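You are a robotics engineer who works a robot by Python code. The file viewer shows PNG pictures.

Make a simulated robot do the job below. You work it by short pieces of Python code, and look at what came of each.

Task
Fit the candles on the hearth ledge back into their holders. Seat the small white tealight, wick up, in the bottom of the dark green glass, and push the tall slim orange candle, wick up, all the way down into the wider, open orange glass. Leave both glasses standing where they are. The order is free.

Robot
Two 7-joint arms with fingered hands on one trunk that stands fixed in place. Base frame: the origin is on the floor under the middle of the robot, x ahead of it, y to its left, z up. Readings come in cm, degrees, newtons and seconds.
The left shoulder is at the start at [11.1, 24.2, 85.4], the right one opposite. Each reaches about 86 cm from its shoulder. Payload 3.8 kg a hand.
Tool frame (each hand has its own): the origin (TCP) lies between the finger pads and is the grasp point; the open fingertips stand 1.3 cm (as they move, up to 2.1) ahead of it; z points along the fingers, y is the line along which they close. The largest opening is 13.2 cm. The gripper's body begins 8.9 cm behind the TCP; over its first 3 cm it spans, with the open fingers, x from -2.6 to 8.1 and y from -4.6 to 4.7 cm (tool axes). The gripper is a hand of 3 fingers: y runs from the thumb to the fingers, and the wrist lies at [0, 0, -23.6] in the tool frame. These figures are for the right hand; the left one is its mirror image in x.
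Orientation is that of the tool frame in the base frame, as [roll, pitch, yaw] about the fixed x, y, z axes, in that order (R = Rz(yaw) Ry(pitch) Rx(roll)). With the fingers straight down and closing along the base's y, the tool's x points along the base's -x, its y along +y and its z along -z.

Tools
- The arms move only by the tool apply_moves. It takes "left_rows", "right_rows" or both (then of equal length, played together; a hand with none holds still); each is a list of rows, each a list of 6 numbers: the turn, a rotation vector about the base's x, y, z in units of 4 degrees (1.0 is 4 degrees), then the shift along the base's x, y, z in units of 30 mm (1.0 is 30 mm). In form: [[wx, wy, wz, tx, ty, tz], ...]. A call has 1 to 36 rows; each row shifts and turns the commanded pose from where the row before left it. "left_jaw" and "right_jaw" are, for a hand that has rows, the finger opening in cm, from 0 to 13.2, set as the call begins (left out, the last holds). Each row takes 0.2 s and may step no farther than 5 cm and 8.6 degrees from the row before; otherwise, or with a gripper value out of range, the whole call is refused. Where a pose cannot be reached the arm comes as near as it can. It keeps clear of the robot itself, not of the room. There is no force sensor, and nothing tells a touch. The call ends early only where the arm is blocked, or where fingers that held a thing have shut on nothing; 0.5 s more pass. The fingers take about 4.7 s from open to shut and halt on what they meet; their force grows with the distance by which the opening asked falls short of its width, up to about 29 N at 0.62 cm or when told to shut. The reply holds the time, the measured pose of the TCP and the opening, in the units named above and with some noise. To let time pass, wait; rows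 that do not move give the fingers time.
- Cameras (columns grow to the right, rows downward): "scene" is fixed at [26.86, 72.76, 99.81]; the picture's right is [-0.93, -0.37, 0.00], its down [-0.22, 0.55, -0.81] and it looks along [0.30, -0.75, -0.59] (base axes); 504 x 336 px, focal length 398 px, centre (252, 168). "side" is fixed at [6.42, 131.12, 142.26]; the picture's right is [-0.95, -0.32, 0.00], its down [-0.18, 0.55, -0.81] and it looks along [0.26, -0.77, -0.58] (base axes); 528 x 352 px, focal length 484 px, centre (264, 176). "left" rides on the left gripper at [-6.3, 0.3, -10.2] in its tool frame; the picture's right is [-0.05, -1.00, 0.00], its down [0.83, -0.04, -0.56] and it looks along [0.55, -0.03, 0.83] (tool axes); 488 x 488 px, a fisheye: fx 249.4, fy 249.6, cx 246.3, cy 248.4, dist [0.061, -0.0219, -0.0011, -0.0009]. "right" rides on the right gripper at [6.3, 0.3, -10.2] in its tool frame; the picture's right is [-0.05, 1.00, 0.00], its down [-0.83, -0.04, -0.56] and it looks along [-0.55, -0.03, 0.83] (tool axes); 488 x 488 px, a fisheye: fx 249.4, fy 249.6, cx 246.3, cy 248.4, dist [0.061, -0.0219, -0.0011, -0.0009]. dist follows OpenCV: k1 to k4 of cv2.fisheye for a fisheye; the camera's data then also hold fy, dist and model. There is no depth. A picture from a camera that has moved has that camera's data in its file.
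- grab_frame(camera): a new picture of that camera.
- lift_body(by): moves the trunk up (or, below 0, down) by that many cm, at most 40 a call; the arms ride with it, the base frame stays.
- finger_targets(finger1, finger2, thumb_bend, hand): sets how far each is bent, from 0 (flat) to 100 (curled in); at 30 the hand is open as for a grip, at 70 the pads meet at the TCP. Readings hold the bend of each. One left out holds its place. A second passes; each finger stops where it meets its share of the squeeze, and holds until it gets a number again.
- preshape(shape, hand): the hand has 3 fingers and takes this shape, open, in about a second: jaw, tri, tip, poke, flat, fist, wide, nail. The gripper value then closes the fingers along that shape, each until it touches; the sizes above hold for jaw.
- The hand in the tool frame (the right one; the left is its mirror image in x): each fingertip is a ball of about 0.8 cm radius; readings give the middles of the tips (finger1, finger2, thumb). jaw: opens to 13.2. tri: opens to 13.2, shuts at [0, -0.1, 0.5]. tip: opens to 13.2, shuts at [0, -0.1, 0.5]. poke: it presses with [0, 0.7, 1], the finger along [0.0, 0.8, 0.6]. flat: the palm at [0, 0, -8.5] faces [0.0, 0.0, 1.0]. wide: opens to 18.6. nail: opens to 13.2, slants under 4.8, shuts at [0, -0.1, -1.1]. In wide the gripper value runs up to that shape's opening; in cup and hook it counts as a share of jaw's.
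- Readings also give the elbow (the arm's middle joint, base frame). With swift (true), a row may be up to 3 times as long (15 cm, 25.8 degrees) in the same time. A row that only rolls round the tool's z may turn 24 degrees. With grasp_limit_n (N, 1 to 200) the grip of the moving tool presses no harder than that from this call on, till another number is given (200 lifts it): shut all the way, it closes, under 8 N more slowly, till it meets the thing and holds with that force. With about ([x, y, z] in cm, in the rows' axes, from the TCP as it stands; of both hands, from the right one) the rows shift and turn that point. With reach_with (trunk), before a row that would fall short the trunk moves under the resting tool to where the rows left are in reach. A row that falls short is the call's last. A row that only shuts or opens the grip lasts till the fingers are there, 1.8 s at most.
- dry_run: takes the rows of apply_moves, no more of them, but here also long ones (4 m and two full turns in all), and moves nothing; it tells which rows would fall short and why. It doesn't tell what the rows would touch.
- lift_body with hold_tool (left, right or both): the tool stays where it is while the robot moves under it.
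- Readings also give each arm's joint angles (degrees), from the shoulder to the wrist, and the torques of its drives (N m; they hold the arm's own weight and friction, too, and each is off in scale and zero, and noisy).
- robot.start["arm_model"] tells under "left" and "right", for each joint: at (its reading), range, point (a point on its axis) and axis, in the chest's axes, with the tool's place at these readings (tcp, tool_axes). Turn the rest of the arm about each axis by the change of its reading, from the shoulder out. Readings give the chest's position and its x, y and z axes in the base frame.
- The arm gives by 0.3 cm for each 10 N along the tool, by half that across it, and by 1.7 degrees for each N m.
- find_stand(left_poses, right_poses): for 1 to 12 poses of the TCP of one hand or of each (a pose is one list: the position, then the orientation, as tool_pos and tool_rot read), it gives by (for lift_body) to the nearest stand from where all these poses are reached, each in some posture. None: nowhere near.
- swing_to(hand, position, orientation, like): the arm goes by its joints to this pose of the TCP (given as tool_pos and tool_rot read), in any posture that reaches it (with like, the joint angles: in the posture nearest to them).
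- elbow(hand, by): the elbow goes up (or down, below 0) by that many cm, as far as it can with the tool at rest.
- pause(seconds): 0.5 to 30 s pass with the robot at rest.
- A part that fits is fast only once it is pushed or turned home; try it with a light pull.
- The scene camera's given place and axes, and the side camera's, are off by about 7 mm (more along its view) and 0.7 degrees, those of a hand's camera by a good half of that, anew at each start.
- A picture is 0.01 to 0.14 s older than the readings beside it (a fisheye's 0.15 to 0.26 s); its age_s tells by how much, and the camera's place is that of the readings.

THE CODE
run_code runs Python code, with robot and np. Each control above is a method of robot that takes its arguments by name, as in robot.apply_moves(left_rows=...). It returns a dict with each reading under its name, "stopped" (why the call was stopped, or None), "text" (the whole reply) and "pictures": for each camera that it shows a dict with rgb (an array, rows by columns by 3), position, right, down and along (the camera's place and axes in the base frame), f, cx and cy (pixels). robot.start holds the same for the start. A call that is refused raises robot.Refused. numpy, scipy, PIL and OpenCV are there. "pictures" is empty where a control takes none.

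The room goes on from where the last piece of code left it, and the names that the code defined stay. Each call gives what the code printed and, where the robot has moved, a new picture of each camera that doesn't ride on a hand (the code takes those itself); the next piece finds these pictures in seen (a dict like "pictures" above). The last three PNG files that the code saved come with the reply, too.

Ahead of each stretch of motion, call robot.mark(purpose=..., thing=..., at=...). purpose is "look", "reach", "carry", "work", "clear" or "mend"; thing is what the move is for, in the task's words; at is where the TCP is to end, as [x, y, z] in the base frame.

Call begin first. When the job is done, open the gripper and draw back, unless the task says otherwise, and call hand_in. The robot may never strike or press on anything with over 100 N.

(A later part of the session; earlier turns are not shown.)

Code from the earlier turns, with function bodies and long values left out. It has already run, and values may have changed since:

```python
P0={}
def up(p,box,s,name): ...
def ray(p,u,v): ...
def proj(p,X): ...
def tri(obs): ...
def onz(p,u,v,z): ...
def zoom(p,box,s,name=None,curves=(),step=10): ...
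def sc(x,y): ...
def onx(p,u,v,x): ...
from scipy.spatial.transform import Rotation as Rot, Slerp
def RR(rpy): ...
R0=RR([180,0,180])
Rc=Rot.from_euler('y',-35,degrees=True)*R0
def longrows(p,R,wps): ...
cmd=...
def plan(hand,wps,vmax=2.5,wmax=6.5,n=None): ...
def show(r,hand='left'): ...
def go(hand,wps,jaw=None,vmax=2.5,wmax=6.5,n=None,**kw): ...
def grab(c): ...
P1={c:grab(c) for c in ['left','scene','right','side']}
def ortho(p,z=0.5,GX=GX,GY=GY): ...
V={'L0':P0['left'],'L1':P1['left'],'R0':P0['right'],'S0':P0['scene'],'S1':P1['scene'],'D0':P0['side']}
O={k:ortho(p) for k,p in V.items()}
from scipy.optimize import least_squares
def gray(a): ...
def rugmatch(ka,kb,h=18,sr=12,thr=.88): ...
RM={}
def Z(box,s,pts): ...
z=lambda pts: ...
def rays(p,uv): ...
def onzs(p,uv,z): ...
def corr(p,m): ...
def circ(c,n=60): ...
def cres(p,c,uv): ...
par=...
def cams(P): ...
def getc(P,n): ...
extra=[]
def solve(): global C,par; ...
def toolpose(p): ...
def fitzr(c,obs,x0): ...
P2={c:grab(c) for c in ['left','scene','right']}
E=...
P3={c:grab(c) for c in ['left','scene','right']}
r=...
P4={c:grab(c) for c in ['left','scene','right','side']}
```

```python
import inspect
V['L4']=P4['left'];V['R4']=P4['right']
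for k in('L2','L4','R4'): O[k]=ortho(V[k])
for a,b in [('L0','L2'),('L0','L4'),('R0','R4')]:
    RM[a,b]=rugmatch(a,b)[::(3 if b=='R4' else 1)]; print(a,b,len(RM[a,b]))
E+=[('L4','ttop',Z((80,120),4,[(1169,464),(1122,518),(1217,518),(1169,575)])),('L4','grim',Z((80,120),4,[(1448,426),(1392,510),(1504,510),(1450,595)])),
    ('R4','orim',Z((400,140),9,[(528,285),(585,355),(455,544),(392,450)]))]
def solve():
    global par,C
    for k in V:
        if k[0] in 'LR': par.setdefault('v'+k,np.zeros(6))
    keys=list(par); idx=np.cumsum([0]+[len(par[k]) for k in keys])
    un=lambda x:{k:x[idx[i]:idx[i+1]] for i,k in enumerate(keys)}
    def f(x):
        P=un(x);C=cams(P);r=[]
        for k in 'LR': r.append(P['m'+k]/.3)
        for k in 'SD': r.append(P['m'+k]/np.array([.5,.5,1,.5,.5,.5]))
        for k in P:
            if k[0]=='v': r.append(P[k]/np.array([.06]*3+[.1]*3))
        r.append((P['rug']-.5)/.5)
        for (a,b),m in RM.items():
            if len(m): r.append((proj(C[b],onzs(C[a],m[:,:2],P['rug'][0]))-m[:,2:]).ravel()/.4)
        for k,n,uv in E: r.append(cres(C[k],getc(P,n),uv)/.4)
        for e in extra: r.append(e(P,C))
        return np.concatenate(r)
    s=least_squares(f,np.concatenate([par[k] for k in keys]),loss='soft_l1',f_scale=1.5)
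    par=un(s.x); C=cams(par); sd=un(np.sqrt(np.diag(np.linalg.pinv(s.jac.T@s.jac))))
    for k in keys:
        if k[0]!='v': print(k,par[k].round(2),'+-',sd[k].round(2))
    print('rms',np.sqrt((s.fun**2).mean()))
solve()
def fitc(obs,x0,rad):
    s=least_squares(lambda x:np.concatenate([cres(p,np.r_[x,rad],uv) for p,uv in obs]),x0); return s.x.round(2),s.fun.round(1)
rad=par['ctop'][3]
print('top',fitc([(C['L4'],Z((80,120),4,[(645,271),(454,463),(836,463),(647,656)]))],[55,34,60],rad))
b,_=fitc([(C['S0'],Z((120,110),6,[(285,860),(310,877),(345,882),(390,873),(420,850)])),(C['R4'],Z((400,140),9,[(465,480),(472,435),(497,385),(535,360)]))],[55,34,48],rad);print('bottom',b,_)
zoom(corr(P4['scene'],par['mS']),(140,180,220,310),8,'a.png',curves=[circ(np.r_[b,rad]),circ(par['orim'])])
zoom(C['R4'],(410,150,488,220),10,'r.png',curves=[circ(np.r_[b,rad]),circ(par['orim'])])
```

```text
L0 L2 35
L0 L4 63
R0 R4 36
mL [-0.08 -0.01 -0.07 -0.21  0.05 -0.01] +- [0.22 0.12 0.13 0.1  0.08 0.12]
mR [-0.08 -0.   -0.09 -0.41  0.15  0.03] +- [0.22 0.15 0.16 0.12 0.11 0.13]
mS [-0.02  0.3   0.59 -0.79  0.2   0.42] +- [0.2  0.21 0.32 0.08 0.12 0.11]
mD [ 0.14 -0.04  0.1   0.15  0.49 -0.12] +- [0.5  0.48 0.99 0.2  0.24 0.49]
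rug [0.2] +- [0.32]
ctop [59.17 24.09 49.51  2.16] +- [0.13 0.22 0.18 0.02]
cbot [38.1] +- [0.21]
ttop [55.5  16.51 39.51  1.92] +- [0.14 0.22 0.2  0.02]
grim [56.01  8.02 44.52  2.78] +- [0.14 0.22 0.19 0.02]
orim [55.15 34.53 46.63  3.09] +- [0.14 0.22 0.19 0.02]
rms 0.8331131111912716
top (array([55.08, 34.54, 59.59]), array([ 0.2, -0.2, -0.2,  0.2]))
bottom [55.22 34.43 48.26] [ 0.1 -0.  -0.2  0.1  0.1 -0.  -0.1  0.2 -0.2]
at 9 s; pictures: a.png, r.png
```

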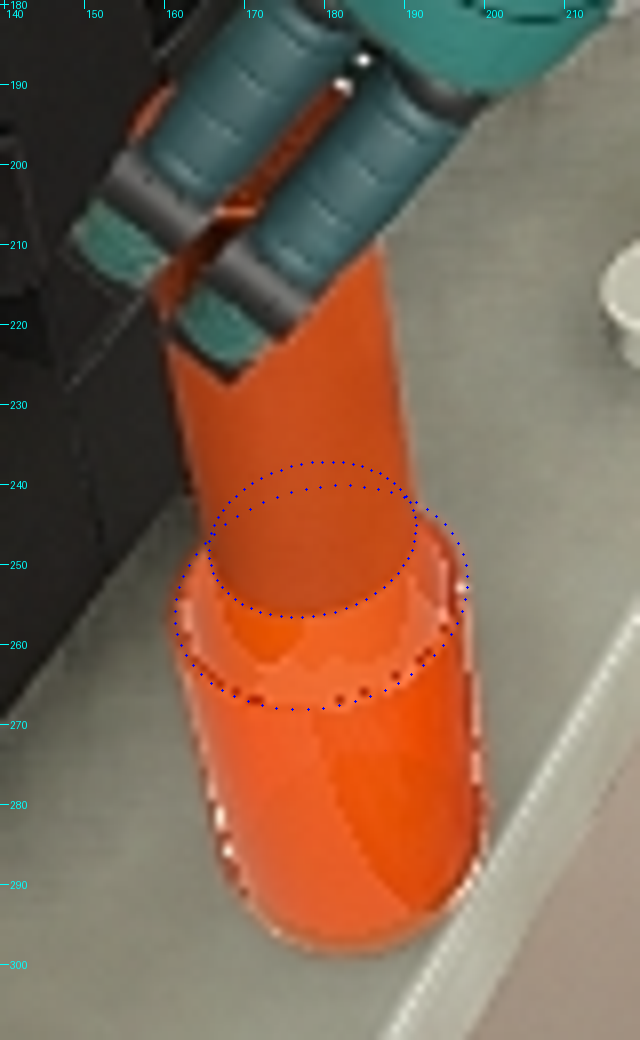

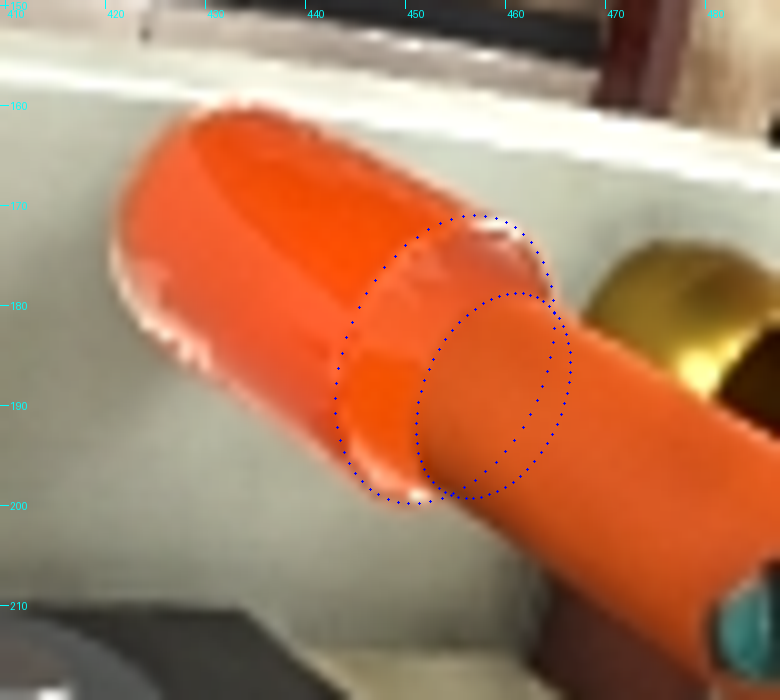

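```python
robot.mark(purpose='work',thing='tall slim orange candle',at=[54.8,34.42,48.95])
def gopts(hand,pts,jaw=None,**kw):
    rows=longrows(*cmd[hand],pts); a={hand+'_rows':[[float(x) for x in r] for r in rows]}
    if jaw is not None: a[hand+'_jaw']=jaw
    r=robot.apply_moves(**a,**kw); cmd[hand]=[np.array(pts[-1][0],float),pts[-1][1]]; show(r,hand); return r
zs=[58.1,57.2,56.2,55,53.8,52.6,51.6,50.8,50.2,49.8,49.5,49.2,48.95]
r=gopts('left',[([54.8,34.42,z],Rc) for z in zs])
P5={c:grab(c) for c in ['left','scene','right','side']}
print(toolpose(P5['left']))
zoom(corr(P5['left'],par['mL']),(80,120,460,360),4,'l.png',curves=[circ(par[k]) for k in('ttop','grim','orim')],step=20)
zoom(corr(P5['scene'],par['mS']),(140,180,220,310),8,'a.png',curves=[circ(par['orim'])])
zoom(corr(P5['right'],par['mR']),(410,150,488,220),10,'r.png',curves=[circ(par['orim'])])
```

```text
stopped None t 12.2
  tool_pos [54.87, 34.31, 48.97]
  tool_rot [179.9, 35.2, 179.7]
  finger_gap 3.75
  bend [59.0, 59.0, 59.0]
  fingertips [[-1.26, 2.62, 0.51], [1.22, 2.55, 0.58], [-0.07, -2.84, 0.45]]
  joint angles [38.2, 74.5, -18.3, 120.1, 33.6, -59.2, 144.7]
  joint torques [6.1, 8.41, 5.03, 2.8, -0.63, 0.46, -0.01]
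  elbow [18.75, 53.43, 73.79]
  chest [8.44, -0.08, 87.19]
(array([54.9 , 34.33, 48.99]), array([-179.99,   35.06,  179.91]))
at 12 s; pictures: scene, side, l.png, a.png, r.png
```

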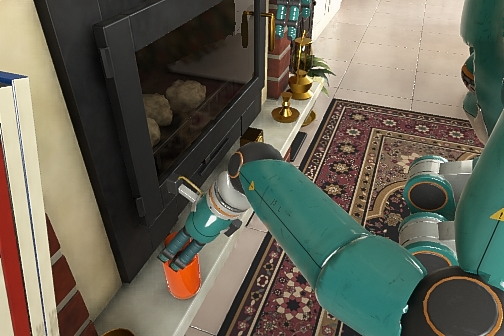

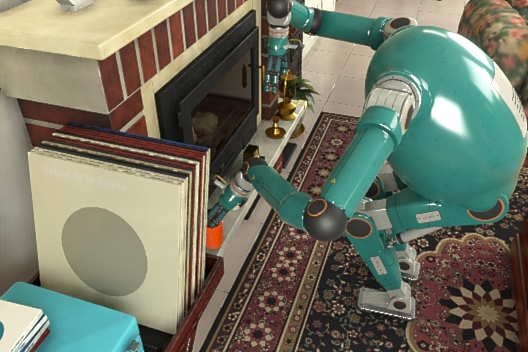

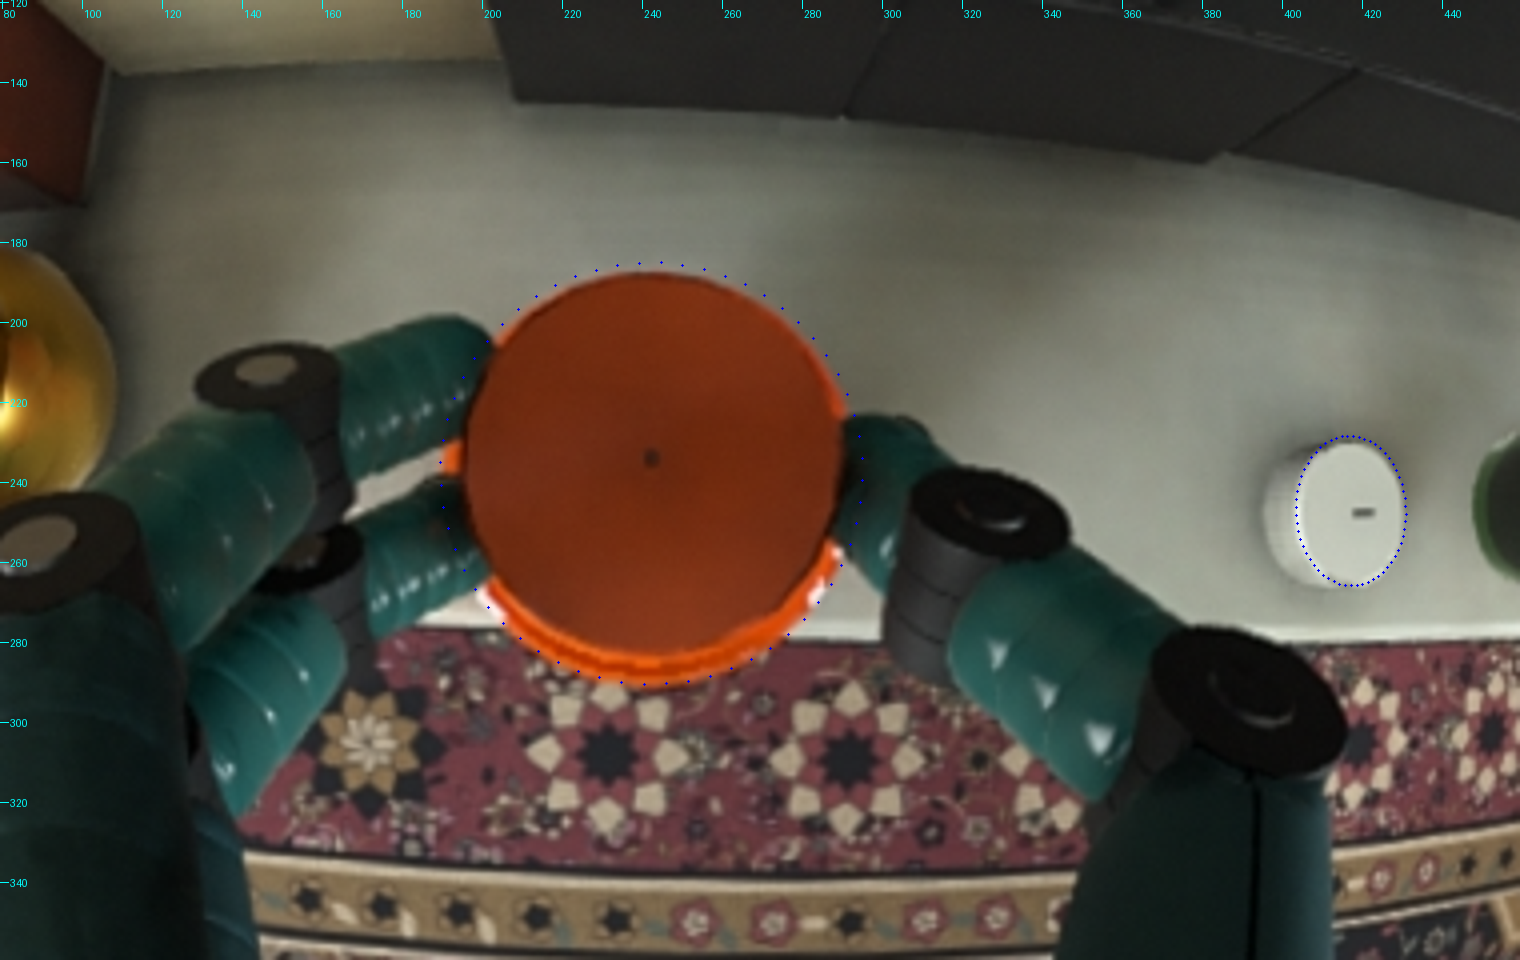

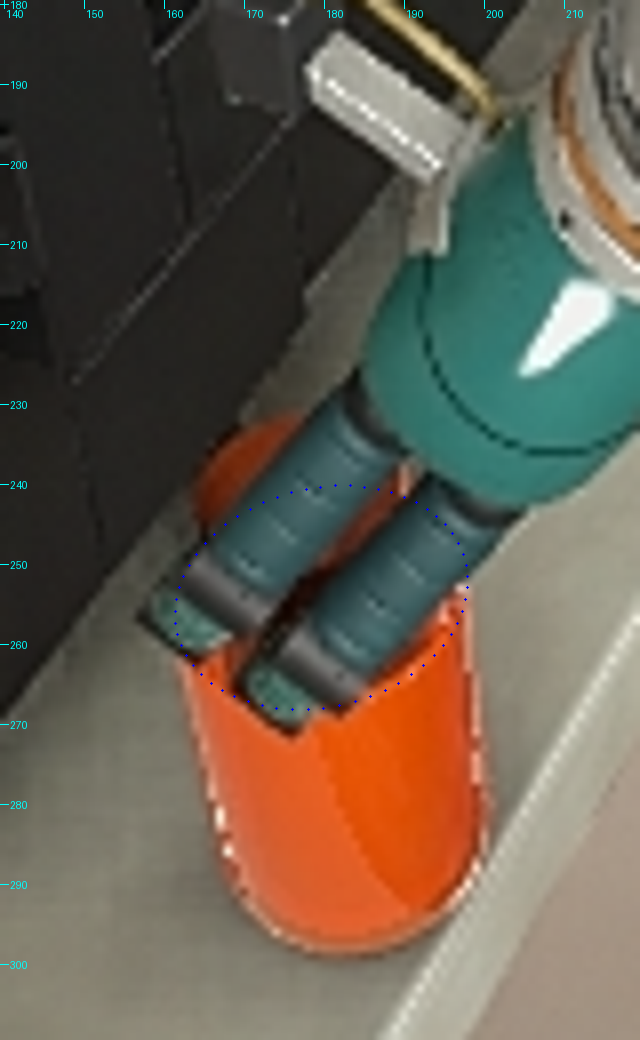

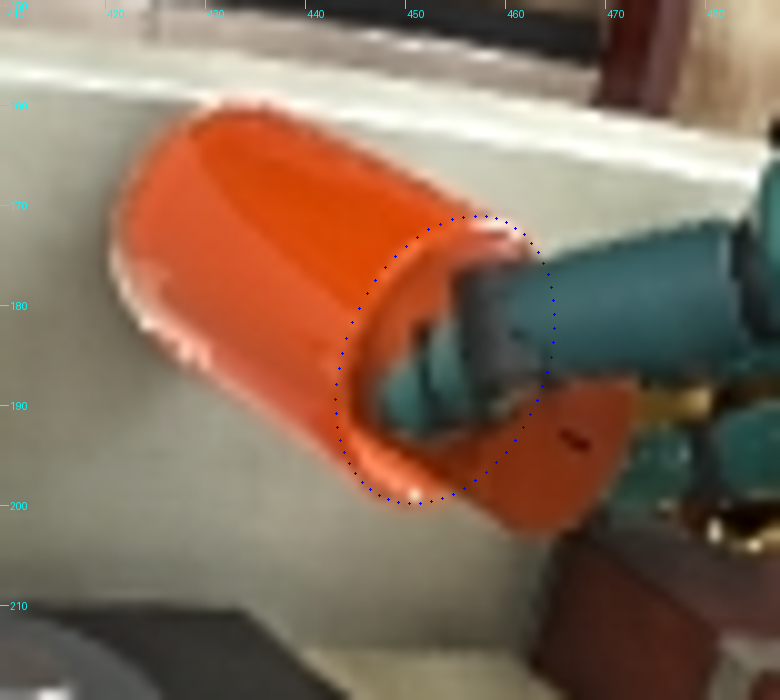

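```python
robot.mark(purpose='work',thing='tall slim orange candle',at=[54.8,34.42,48.65])
r=gopts('left',[([54.8,34.42,z],Rc) for z in (48.8,48.65)])
P6={c:grab(c) for c in ['left','scene','right']}
print(toolpose(P6['left']))
zoom(corr(P6['left'],par['mL']),(80,120,460,360),4,'l.png',curves=[circ(par[k]) for k in('ttop','grim','orim')],step=20)
```

```text
stopped None t 12.8
  tool_pos [54.83, 34.42, 48.99]
  tool_rot [179.8, 35.4, 179.6]
  finger_gap 3.76
  bend [59.0, 59.0, 59.0]
  fingertips [[-1.26, 2.62, 0.51], [1.22, 2.55, 0.58], [-0.07, -2.84, 0.45]]
  joint angles [38.0, 74.3, -18.3, 120.1, 33.2, -58.9, 144.7]
  joint torques [3.76, 7.79, 2.88, 1.91, -0.14, 0.0, -0.02]
  elbow [18.82, 53.32, 73.49]
  chest [8.41, -0.1, 87.2]
(array([55.08, 34.41, 48.94]), array([179.97,  35.41, 179.73]))
at 13 s; pictures: scene, side, l.png
```

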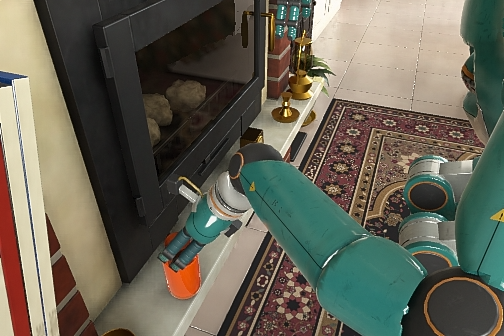

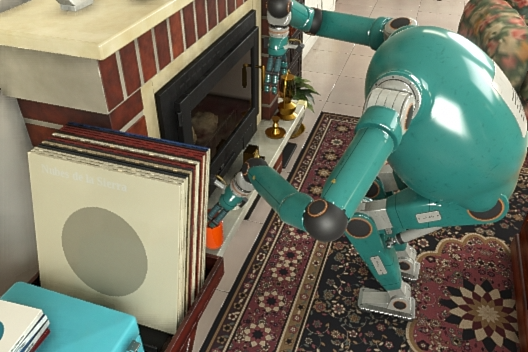

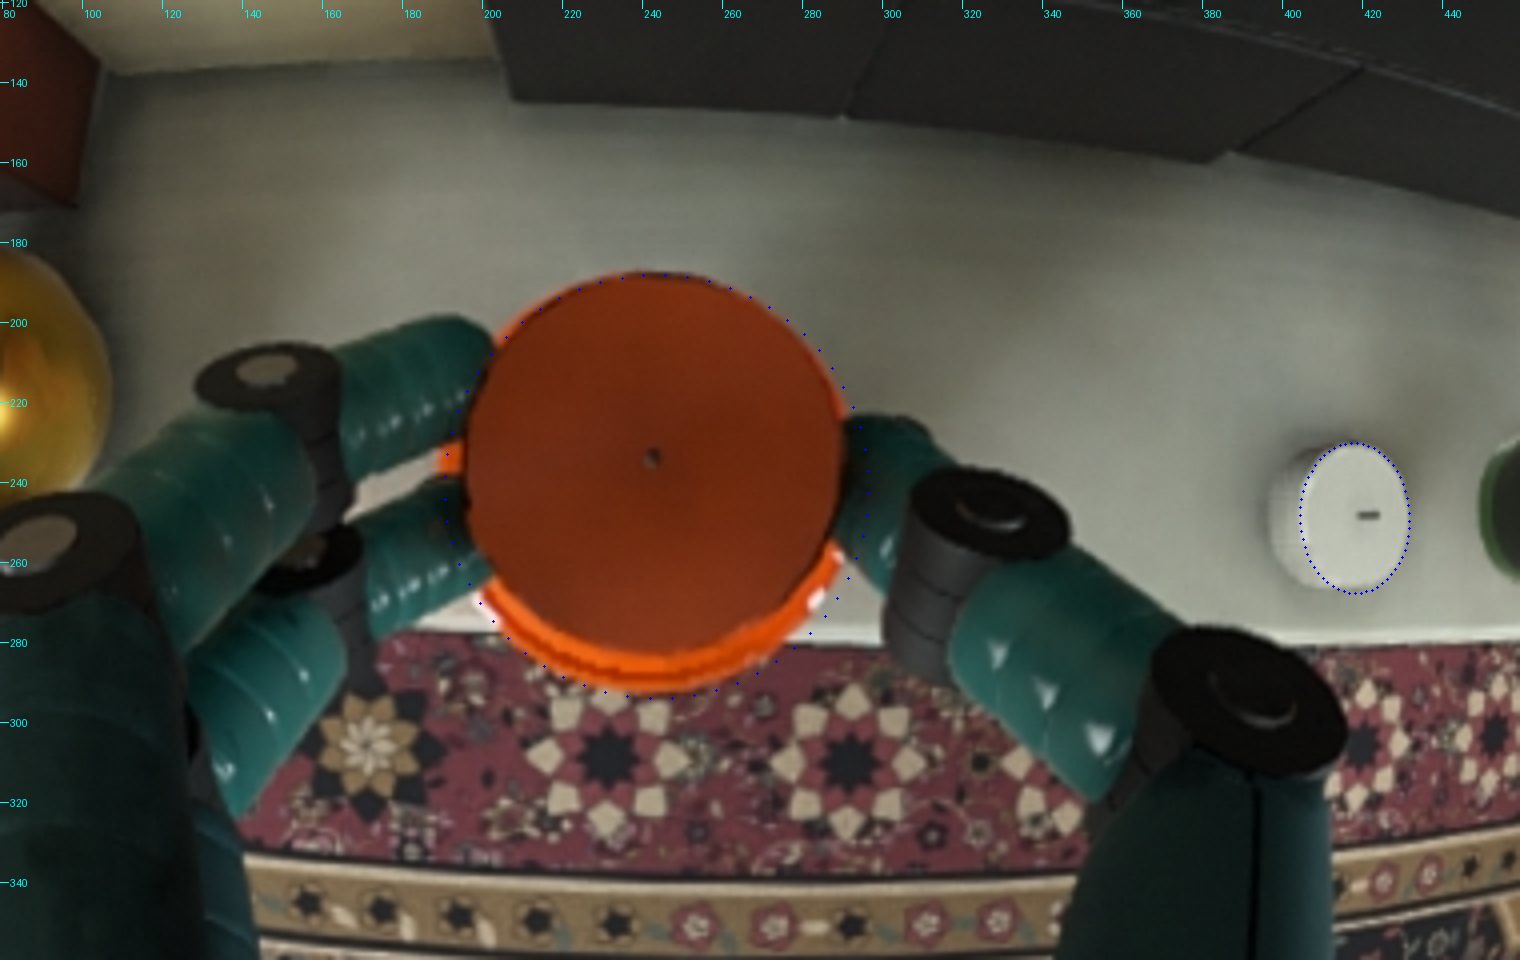

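```python
V['L5']=P5['left'];O['L5']=ortho(V['L5']);RM['L0','L5']=rugmatch('L0','L5')
E+=[('L5','ttop',Z((80,120),4,[(1350,440),(1297,512),(1405,512),(1351,586)]))]
solve()
tp,tr=toolpose(P5['left']);Rm=RR(tr).as_matrix()
def tool_on_x(uv,x):
    p=corr(P5['left'],par['mL']);d=Rm.T@rays(p,uv)[0];o=Rm.T@(p['position']-tp);return (o+d*(x-o[0])/d[0]).round(2)
for nm,pt,x in [('fDIP',(267,369),-2.2),('fPIP',(33,543),-2.3),('tDIP',(993,510),-1.1),('tPIP',(1253,690),-1.2)]:
    print(nm,tool_on_x(Z((80,120),4,[pt]),x))
def handpts(gap):
    t=gap/2+.8; P=[]
    for x,s in((-1.2,1),(1.2,1),(0,-1)):
        J=np.array([[x,s*3.3,-9],[x,s*(5.6+.25*(t-2.6)),-3.8],[x,s*(4.2+.7*(t-2.6)),-1.2],[x,s*t,.5]]); rr=[1.35,1.25,1.1,.85]
        for i in range(3):
            for a in np.linspace(0,1,8): P.append(np.r_[J[i]*(1-a)+J[i+1]*a,rr[i]*(1-a)+rr[i+1]*a])
    P+=[[-7,0,-11,1.8],[5,0,-14,1.8],[0,0,-23,4],[0,0,-17,4]]
    return np.array(P)
def clear(pos,R,gap):
    H=handpts(gap);W=R.apply(H[:,:3])+pos
    dr=np.maximum(np.linalg.norm(W[:,:2]-par['grim'][:2],axis=1)-2.95,0);dz=np.maximum(W[:,2]-par['grim'][2],0)
    return round((np.hypot(dr,dz)-H[:,3]).min(),2),round((62.4-W[:,0]-H[:,3]).min(),2)
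for yaw in range(-60,-261,-10):
    R=Rot.from_euler('z',yaw,degrees=True)*R0
    print(yaw,'pick',min(clear([55.5,16.5,z],R,5.2) for z in np.arange(39.6,47,.5)),'drop',clear([56,8,46],R,5.2))
```

```text
mL [-0.09 -0.04 -0.07 -0.17  0.05  0.02] +- [0.22 0.12 0.13 0.1  0.07 0.12]
mR [-0.09  0.01 -0.08 -0.41  0.14  0.03] +- [0.22 0.15 0.16 0.12 0.11 0.12]
mS [-0.05  0.32  0.58 -0.78  0.21  0.42] +- [0.2  0.21 0.32 0.08 0.12 0.11]
mD [ 0.14 -0.04  0.1   0.15  0.48 -0.12] +- [0.5  0.48 0.99 0.2  0.23 0.49]
rug [0.14] +- [0.31]
ctop [59.2  24.07 49.48  2.16] +- [0.13 0.22 0.17 0.02]
cbot [38.06] +- [0.21]
ttop [55.53 16.5  39.46  1.91] +- [0.14 0.22 0.19 0.01]
grim [56.04  8.   44.49  2.78] +- [0.14 0.22 0.19 0.02]
orim [55.18 34.52 46.6   3.09] +- [0.14 0.22 0.18 0.02]
rms 0.8173894679081758
fDIP [-2.2   4.1  -1.71]
fPIP [-2.3   4.92 -4.87]
tDIP [-1.1  -3.22 -2.  ]
tPIP [-1.2  -4.86 -4.78]
-60 pick (np.float64(3.53), np.float64(0.03)) drop (np.float64(0.27), np.float64(-0.47))
-70 pick (np.float64(4.31), np.float64(-0.21)) drop (np.float64(0.27), np.float64(-0.71))
-80 pick (np.float64(4.31), np.float64(-0.27)) drop (np.float64(0.27), np.float64(-0.77))
-90 pick (np.float64(4.04), np.float64(-0.15)) drop (np.float64(0.27), np.float64(-0.65))
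-100 pick (np.float64(3.41), np.float64(-0.27)) drop (np.float64(0.27), np.float64(-0.77))
-110 pick (np.float64(2.6), np.float64(-0.21)) drop (np.float64(0.27), np.float64(-0.71))
-120 pick (np.float64(1.7), np.float64(0.03)) drop (np.float64(0.27), np.float64(-0.47))
-130 pick (np.float64(0.77), np.float64(0.44)) drop (np.float64(0.27), np.float64(-0.06))
-140 pick (np.float64(-0.21), np.float64(1.0)) drop (np.float64(0.26), np.float64(0.5))
-150 pick (np.float64(-1.03), np.float64(0.77)) drop (np.float64(0.26), np.float64(0.27))
-160 pick (np.float64(-1.25), np.float64(0.4)) drop (np.float64(0.26), np.float64(-0.1))
-170 pick (np.float64(-1.25), np.float64(0.18)) drop (np.float64(0.26), np.float64(-0.32))
-180 pick (np.float64(-1.25), np.float64(0.1)) drop (np.float64(0.25), np.float64(-0.4))
-190 pick (np.float64(-1.26), np.float64(0.18)) drop (np.float64(0.25), np.float64(-0.32))
-200 pick (np.float64(-1.22), np.float64(0.4)) drop (np.float64(0.25), np.float64(-0.1))
-210 pick (np.float64(-0.46), np.float64(0.77)) drop (np.float64(0.25), np.float64(0.27))
-220 pick (np.float64(0.49), np.float64(1.27)) drop (np.float64(0.25), np.float64(0.77))
-230 pick (np.float64(1.45), np.float64(1.21)) drop (np.float64(0.24), np.float64(0.71))
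-240 pick (np.float64(2.35), np.float64(0.63)) drop (np.float64(0.24), np.float64(0.13))
-250 pick (np.float64(3.23), np.float64(0.2)) drop (np.float64(0.24), np.float64(-0.3))
-260 pick (np.float64(3.87), np.float64(-0.06)) drop (np.float64(0.24), np.float64(-0.56))
at 13 s; pictures: none, as the robot has not moved
```

```python
def tool_on_y(Pn,cam,uv,y,m='mS'):
    tp,tr=toolpose(Pn['left']);Rm=RR(tr).as_matrix()
    p=corr(Pn[cam],par[m]);d=Rm.T@rays(p,uv)[0];o=Rm.T@(p['position']-tp);return (o+d*(y-o[1])/d[1]).round(2)
for y in(-1.5,0,1.5):
    print(y,tool_on_y(P4,'scene',[240.3,169.2],y),tool_on_y(P2,'scene',[243.1,177.1],y),tool_on_y(P4,'scene',[227,186],y),tool_on_y(P5,'scene',[241,223],y))
zoom(P5['scene'],(150,140,290,300),6,'a.png')
zoom(P0['side'],(235,0,315,185),6,'b.png')
zoom(P0['scene'],(220,0,380,210),5,'c.png')
for Pn,pts in[(P1,[((218,434),-2.2),((124,524),-2.3),((727,499),-1.1),((830,602),-1.2)])]:
    for pt,x in pts: print(tool_on_x(np.array([pt])/2-.5,x))
for pt,x in[((163,378),-2.2),((1085,517),-1.1),((1322,718),-1.2)]: print(tool_on_x(Z((80,120),4,[pt]),x))
```

```text
-1.5 [  4.24  -1.5  -12.54] [  4.33  -1.5  -12.48] [ 4.56 -1.5  -8.35] [  4.48  -1.5  -11.99]
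0 [  4.07   0.   -13.93] [  4.12   0.   -13.9 ] [ 4.37  0.   -9.9 ] [  4.09   0.   -13.7 ]
1.5 [  3.89   1.5  -15.32] [  3.9    1.5  -15.32] [  4.19   1.5  -11.45] [  3.69   1.5  -15.41]
[-2.2   5.57 -2.16]
[-2.3   5.69 -5.26]
[-1.1  -4.83 -2.02]
[-1.2  -5.57 -5.23]
[-2.2   5.15 -1.93]
[-1.1  -4.24 -2.05]
[-1.2  -5.41 -5.15]
at 13 s; pictures: a.png, b.png, c.png
```

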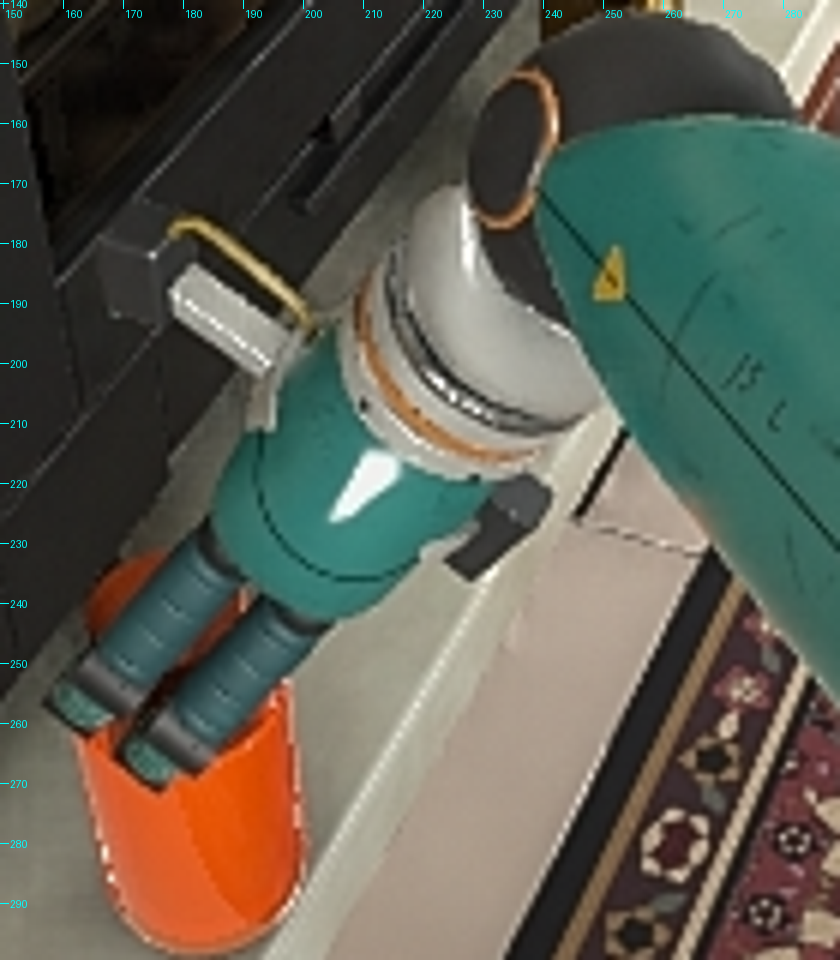

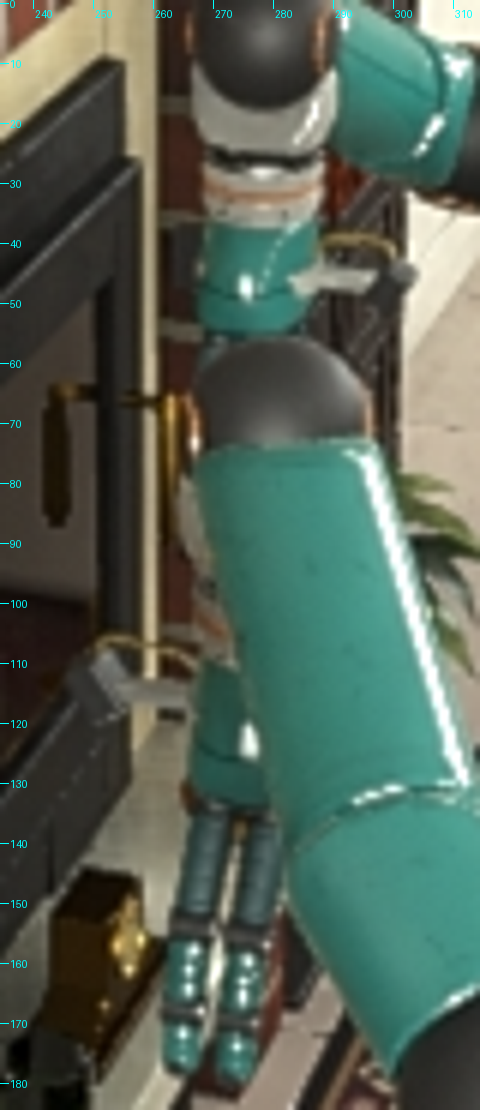

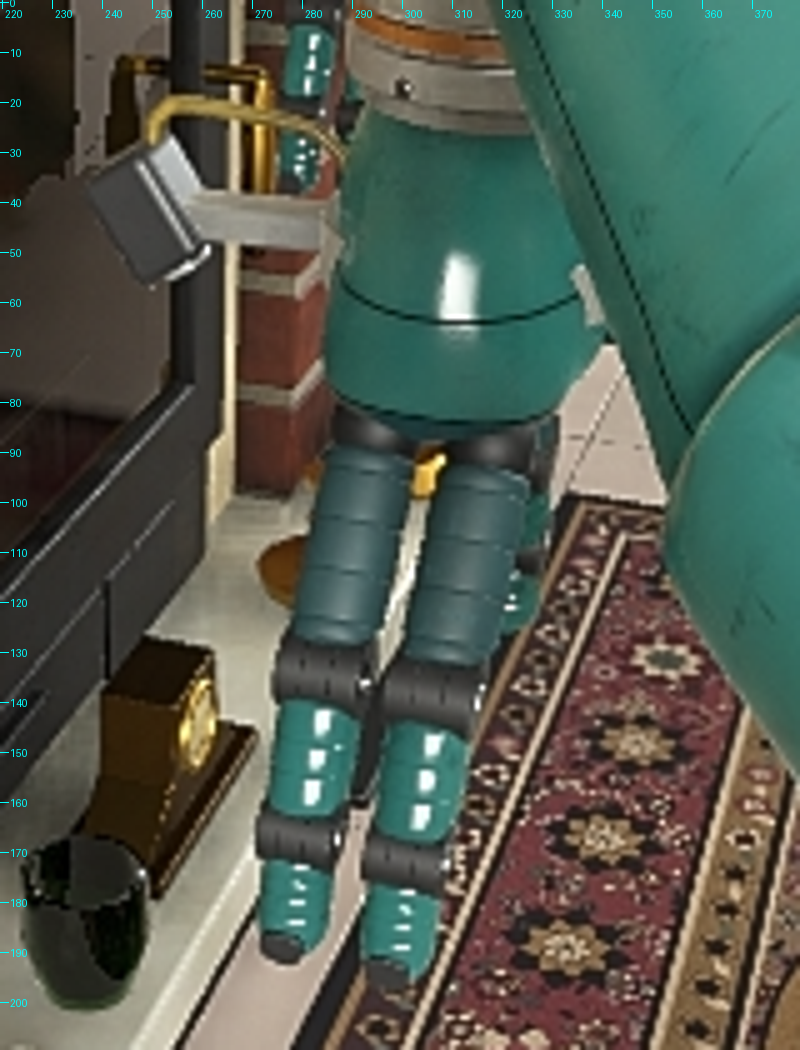

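```python
def handpts(gap):
    t=gap/2+.8; P=[]
    for x,s in((-1.2,1),(1.2,1),(0,-1)):
        dip=4.1+.72*(t-2.6) if s>0 else 3.05+.8*(t-2.6)
        J=np.array([[x,s*3.4,-9],[x,s*(4.9+.38*(t-2.6)),-5],[x,s*dip,-1.9],[x,s*t,.5]]); rr=[1.3,1.3,1.15,.85]
        for i in range(3):
            for a in np.linspace(0,1,8): P.append(np.r_[J[i]*(1-a)+J[i+1]*a,rr[i]*(1-a)+rr[i+1]*a])
    P+=[[-7,0,-11,1.8],[3,-2,-12,1.8],[0,0,-23,4],[0,0,-17,3.6]]
    return np.array(P)
for yaw in range(-90,-251,-10):
    R=Rot.from_euler('z',yaw,degrees=True)*R0
    print(yaw,'pick',np.array(min(clear([55.5,16.5,z],R,5.0) for z in np.arange(39.6,47,.5))),'drop',np.array(clear([56,8,46],R,5.0)))
print('door lower edge',tri([(C['S0'],147.4,228.3),(C['L1'],157.5,139)]))
print('drawer corner',tri([(C['L1'],280.5,156),(C['L4'],348.7,180.7),(C['L5'],385.5,157.3),(C['R0'],371,210.5)]))
print('drawer handle',tri([(C['L1'],366,155),(C['L4'],423.5,186),(C['S0'],199,172)]))
Rt=Rot.from_euler('z',-120,degrees=True)*R0;Rd=Rot.from_euler('z',-155,degrees=True)*R0
wps=[([52.5,34,54],Rc),([52.5,19,53],Rt),([55.5,16.5,39.6],Rt),([54,16,47],Rt),([56,8,47],Rd),([56,8,46],Rd),([50,14,58],Rd)]
print(robot.dry_run(left_rows=longrows(*cmd['left'],wps))['text'])
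```

```text
-90 pick [4.   0.43] drop [ 0.23 -0.07]
-100 pick [3.38 0.3 ] drop [ 0.23 -0.2 ]
-110 pick [2.58 0.34] drop [ 0.23 -0.16]
-120 pick [1.66 0.53] drop [0.23 0.03]
-130 pick [0.77 0.87] drop [0.23 0.37]
-140 pick [-0.04  1.36] drop [0.23 0.86]
-150 pick [-0.67  1.98] drop [0.22 1.48]
-160 pick [-0.99  2.71] drop [0.22 2.21]
-170 pick [-0.93  2.49] drop [0.22 1.99]
-180 pick [-0.84  2.1 ] drop [0.22 1.6 ]
-190 pick [-1.02  1.8 ] drop [0.22 1.3 ]
-200 pick [-0.8  1.6] drop [0.21 1.1 ]
-210 pick [-0.24  1.5 ] drop [0.21 1.  ]
-220 pick [0.53 1.52] drop [0.21 1.02]
-230 pick [1.41 1.64] drop [0.21 1.14]
-240 pick [2.33 1.13] drop [0.21 0.63]
-250 pick [3.19 0.75] drop [0.21 0.25]
door lower edge (array([62.55, 32.74, 48.39]), [0.07, 0.07])
drawer corner (array([64.82, 19.97, 39.15]), [0.23, 0.1, 0.07, 0.29])
drawer handle (array([64.  , 10.79, 44.56]), [0.18, 0.33, 0.18])
every row is in reach
left fingertips at the last pose, as now bent (base frame): [[50.1, 11.1, 57.5], [52.3, 12.1, 57.5], [48.9, 16.5, 57.6]]
at 13 s; pictures: scene, side
```

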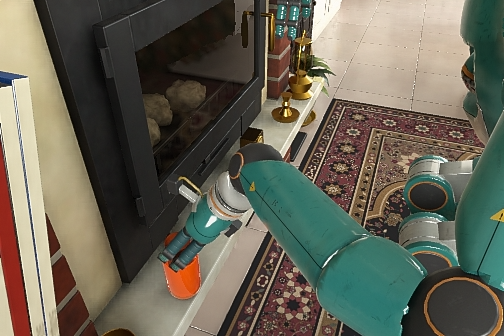

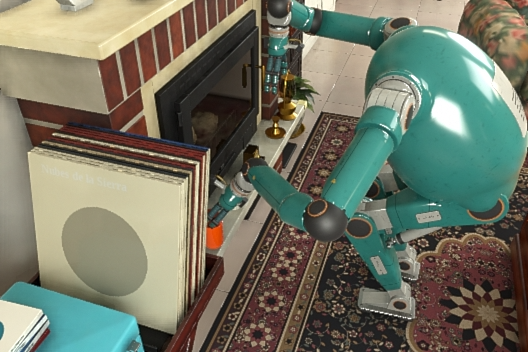

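```python
robot.mark(purpose='clear',thing='tall slim orange candle',at=[52.8,34.0,54])
pts=[([54.8,34.42,z],Rc) for z in (48.8,48.9,48.95,48.95)]+[([54.75,34.42,49.3],Rc),([54.55,34.42,50.2],Rc),([54.1,34.42,51.6],Rc),([53.4,34.3,53.1],Rc),([52.8,34.0,54],Rc)]
r=gopts('left',pts,jaw=5.6)
P7={c:grab(c) for c in ['left','scene','right']}
print(toolpose(P7['left']))
zoom(corr(P7['left'],par['mL']),(80,120,460,360),4,'l.png',curves=[circ(par[k]) for k in('ttop','grim','orim')],step=20)
zoom(corr(P7['right'],par['mR']),(410,150,488,220),10,'r.png',curves=[circ(par['orim']),circ(np.r_[par['orim'][:2],49.85,rad])])
```

```text
stopped None t 15.1
  tool_pos [52.79, 33.91, 54.06]
  tool_rot [179.9, 35.3, 179.7]
  finger_gap 5.53
  bend [53.0, 53.0, 53.0]
  fingertips [[-1.14, 3.61, 0.52], [1.11, 3.68, 0.54], [0.08, -3.69, 0.47]]
  joint angles [34.3, 81.8, -11.6, 128.9, 38.8, -62.7, 149.1]
  joint torques [5.57, 8.73, 5.06, 2.12, -0.44, 0.31, -0.04]
  elbow [18.26, 54.88, 77.4]
  chest [8.5, 0.06, 87.24]
(array([52.8 , 33.89, 53.87]), array([179.87,  35.09, 179.74]))
at 15 s; pictures: scene, side, l.png, r.png
```

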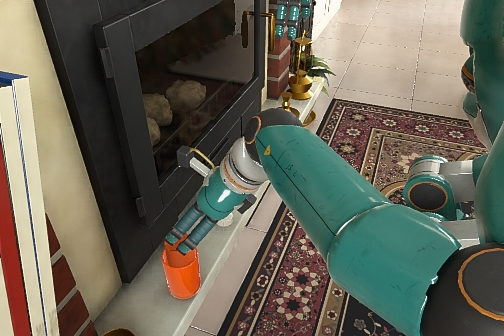

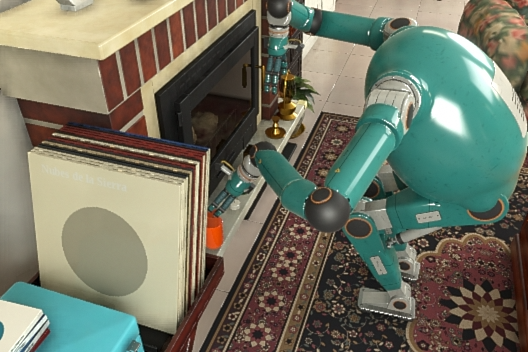

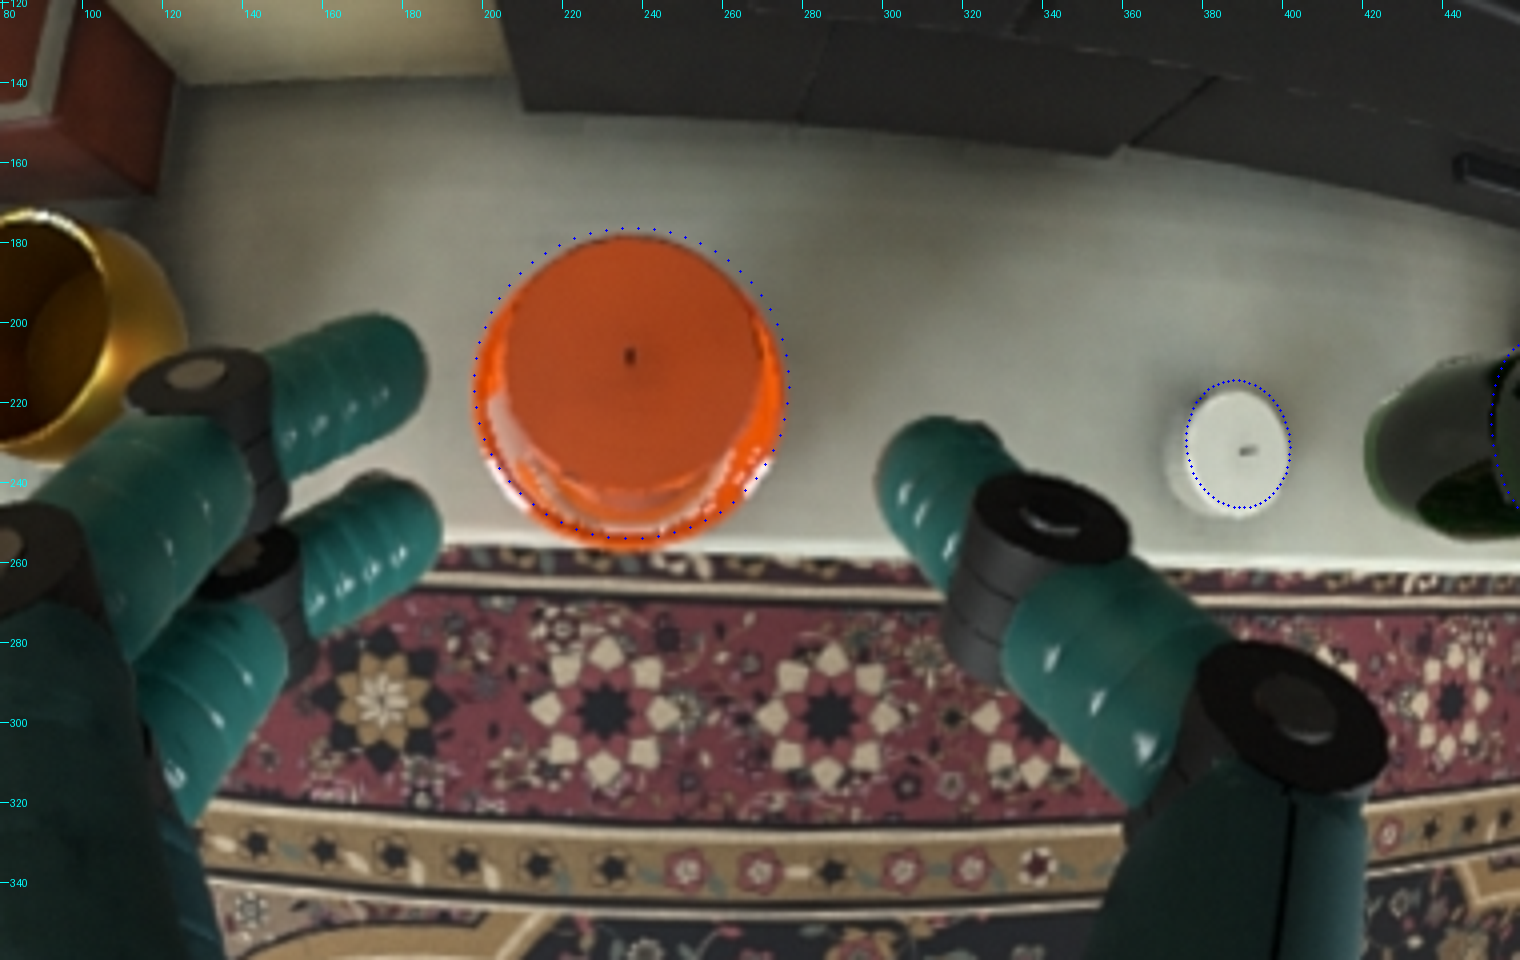

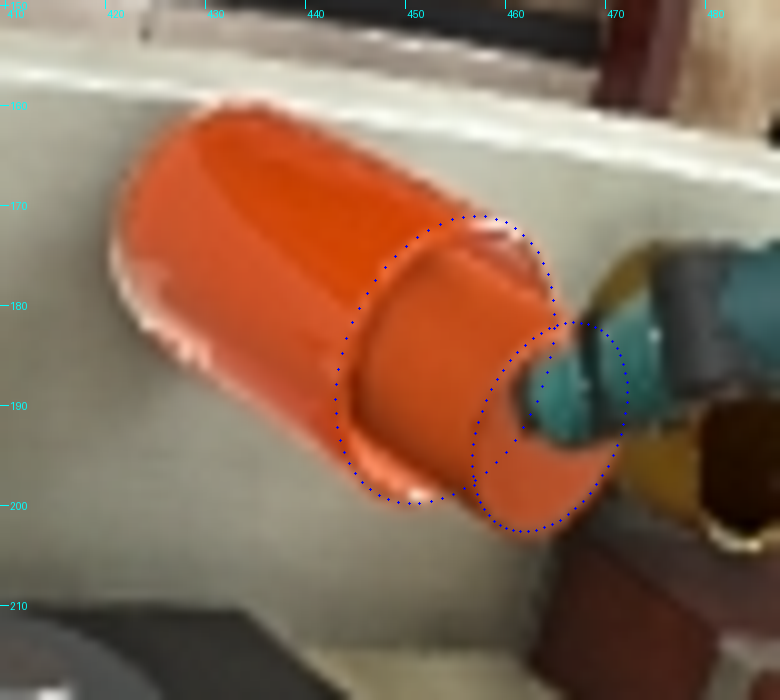

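```python
Rt=Rot.from_euler('z',-118,degrees=True)*R0
sl=Slerp([0,1],Rot.concatenate([Rc,Rt]))
wps=[([51.8,28,54.5],sl(.35)),([51.8,21,52.5],sl(.72)),([53.7,16.8,47],Rt)]
def pathclear(wps,gap):
    p,R=cmd['left'];out=[]
    for row in plan('left',wps,2.5,8):
        R=Rot.from_rotvec(np.array(row[:3])*4,degrees=True)*R;p=p+np.array(row[3:])*3
        H=handpts(gap);W=R.apply(H[:,:3])+p
        dr=np.maximum(np.linalg.norm(W[:,:2]-par['orim'][:2],axis=1)-3.1,0);dz=np.maximum(W[:,2]-50.5,0)
        out.append(list(clear(p,R,gap))+[(np.hypot(dr,dz)-H[:,3]).min()])
    return np.min(out,0).round(2)
cl=pathclear(wps,5.4);print(cl)
d=robot.dry_run(left_rows=[[float(x) for x in r] for r in plan('left',wps,2.5,8)])['text'];print(d)
if cl.min()>1 and d.startswith('every'):
    robot.mark(purpose='reach',thing='small white tealight',at=[53.7,16.8,47])
    r=go('left',wps,jaw=5.0,wmax=8)
    P8={c:grab(c) for c in ['left','scene','right']}
    print(toolpose(P8['left']))
    zoom(corr(P8['left'],par['mL']),(0,0,488,488),3,'l.png',curves=[circ(par[k]) for k in('ttop','grim','orim')],step=20)
```

```text
[2.89 2.21 1.79]
every row is in reach
left fingertips at the last pose, as now bent (base frame): [[56.4, 14.0, 46.5], [57.5, 16.1, 46.5], [50.5, 18.5, 46.6]]
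stopped None t 19.1
  tool_pos [53.8, 16.88, 47.13]
  tool_rot [179.9, -0.1, 61.8]
  finger_gap 5.03
  bend [55.0, 55.0, 55.0]
  fingertips [[-1.17, 3.32, 0.51], [1.21, 3.36, 0.46], [0.0, -3.41, 0.47]]
  joint angles [86.7, 56.2, -55.6, 100.2, 66.0, -87.6, 32.1]
  joint torques [12.51, 4.41, 5.12, 2.41, -0.1, 0.1, -0.01]
  elbow [36.74, 41.22, 72.97]
  chest [8.51, 0.06, 87.24]
(array([53.92, 16.92, 47.15]), array([ 1.7989e+02, -1.0000e-01,  6.1940e+01]))
at 19 s; pictures: scene, side, l.png
```

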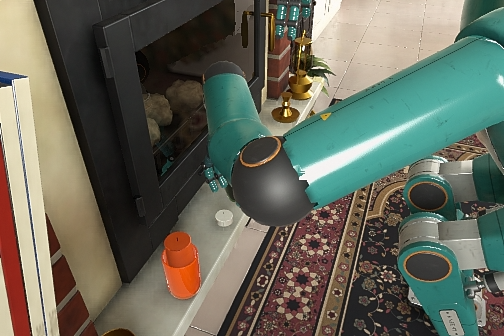

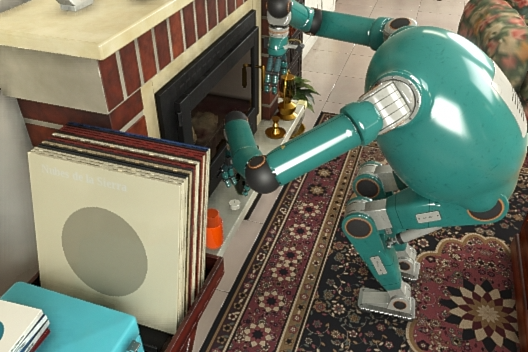

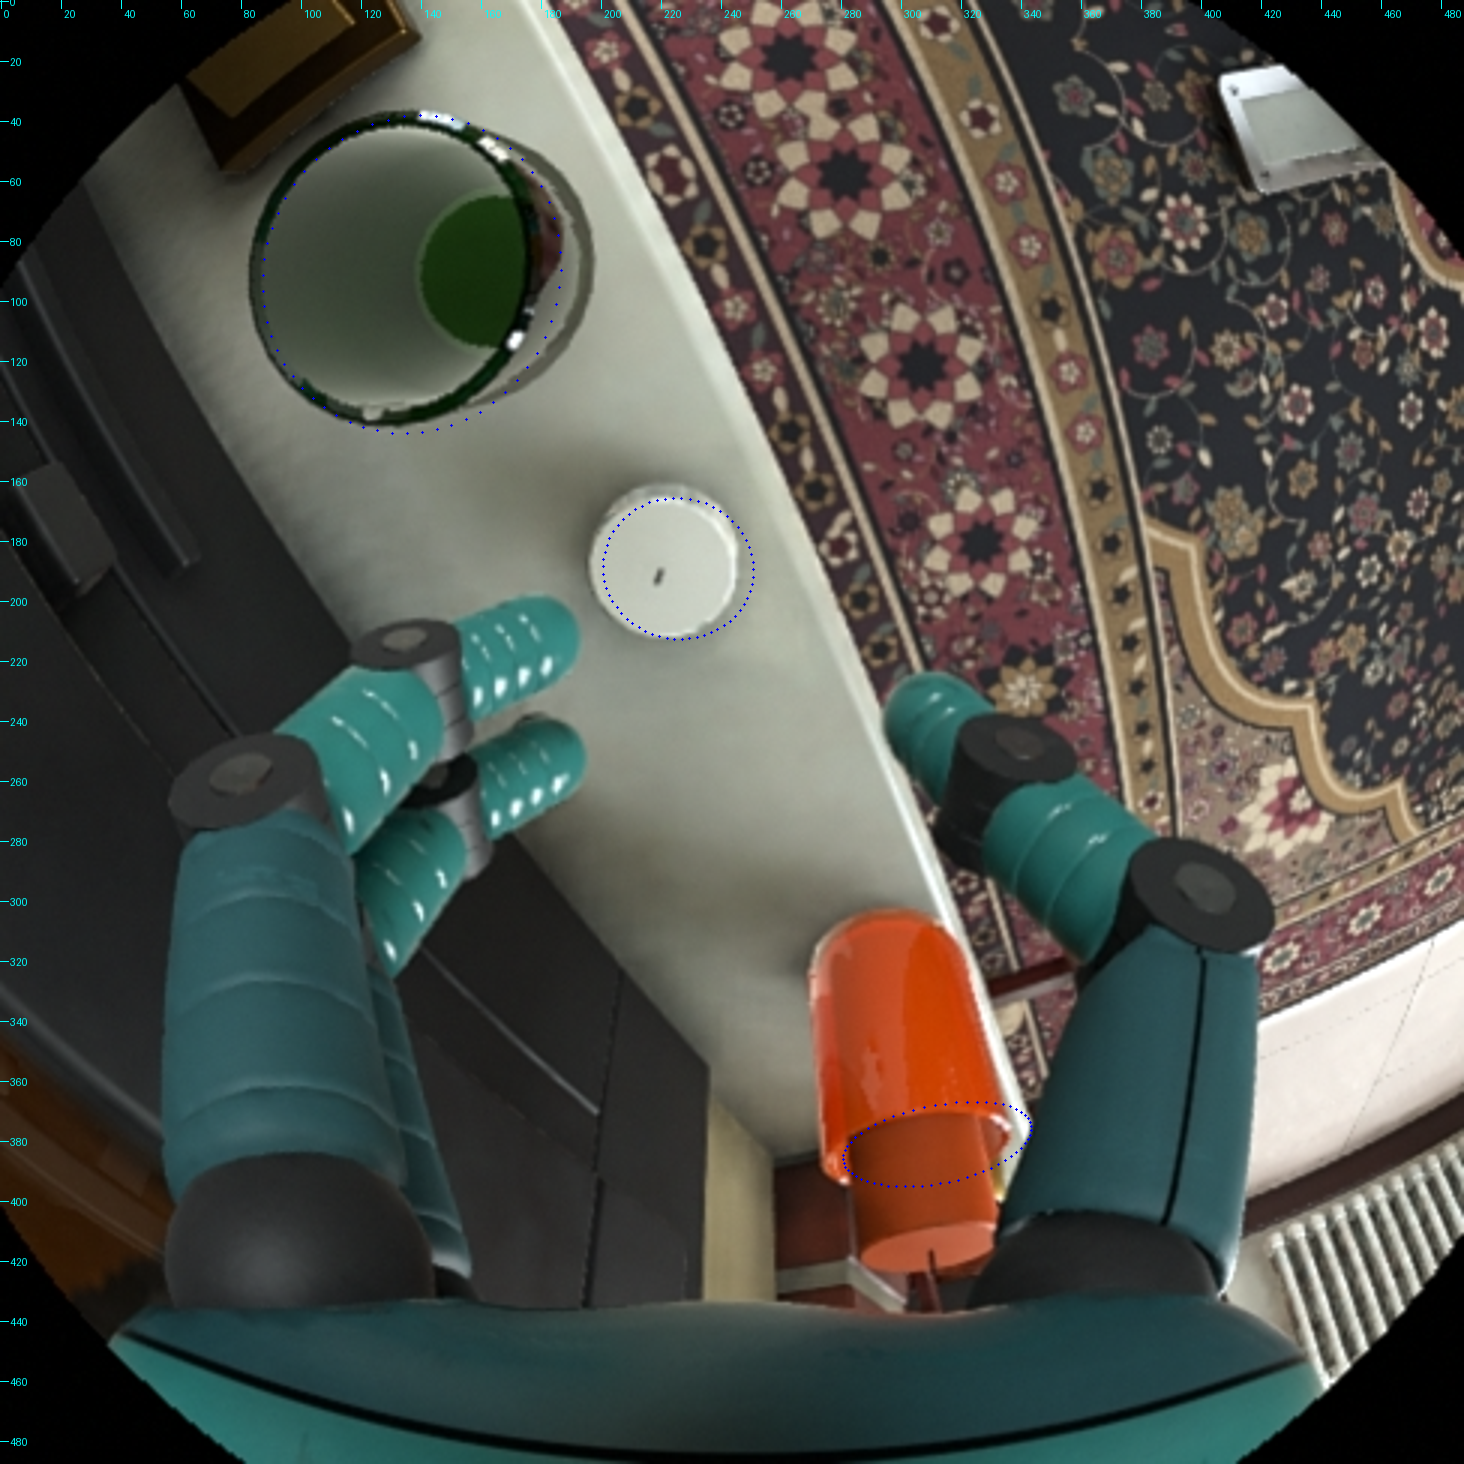

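```python
zoom(P8['left'],(70,25,270,225),7,'l.png')
zoom(P8['left'],(255,295,355,440),7,'b.png')
zoom(P8['scene'],(150,140,270,310),7,'a.png')
```

```text
at 19 s; pictures: l.png, b.png, a.png
```

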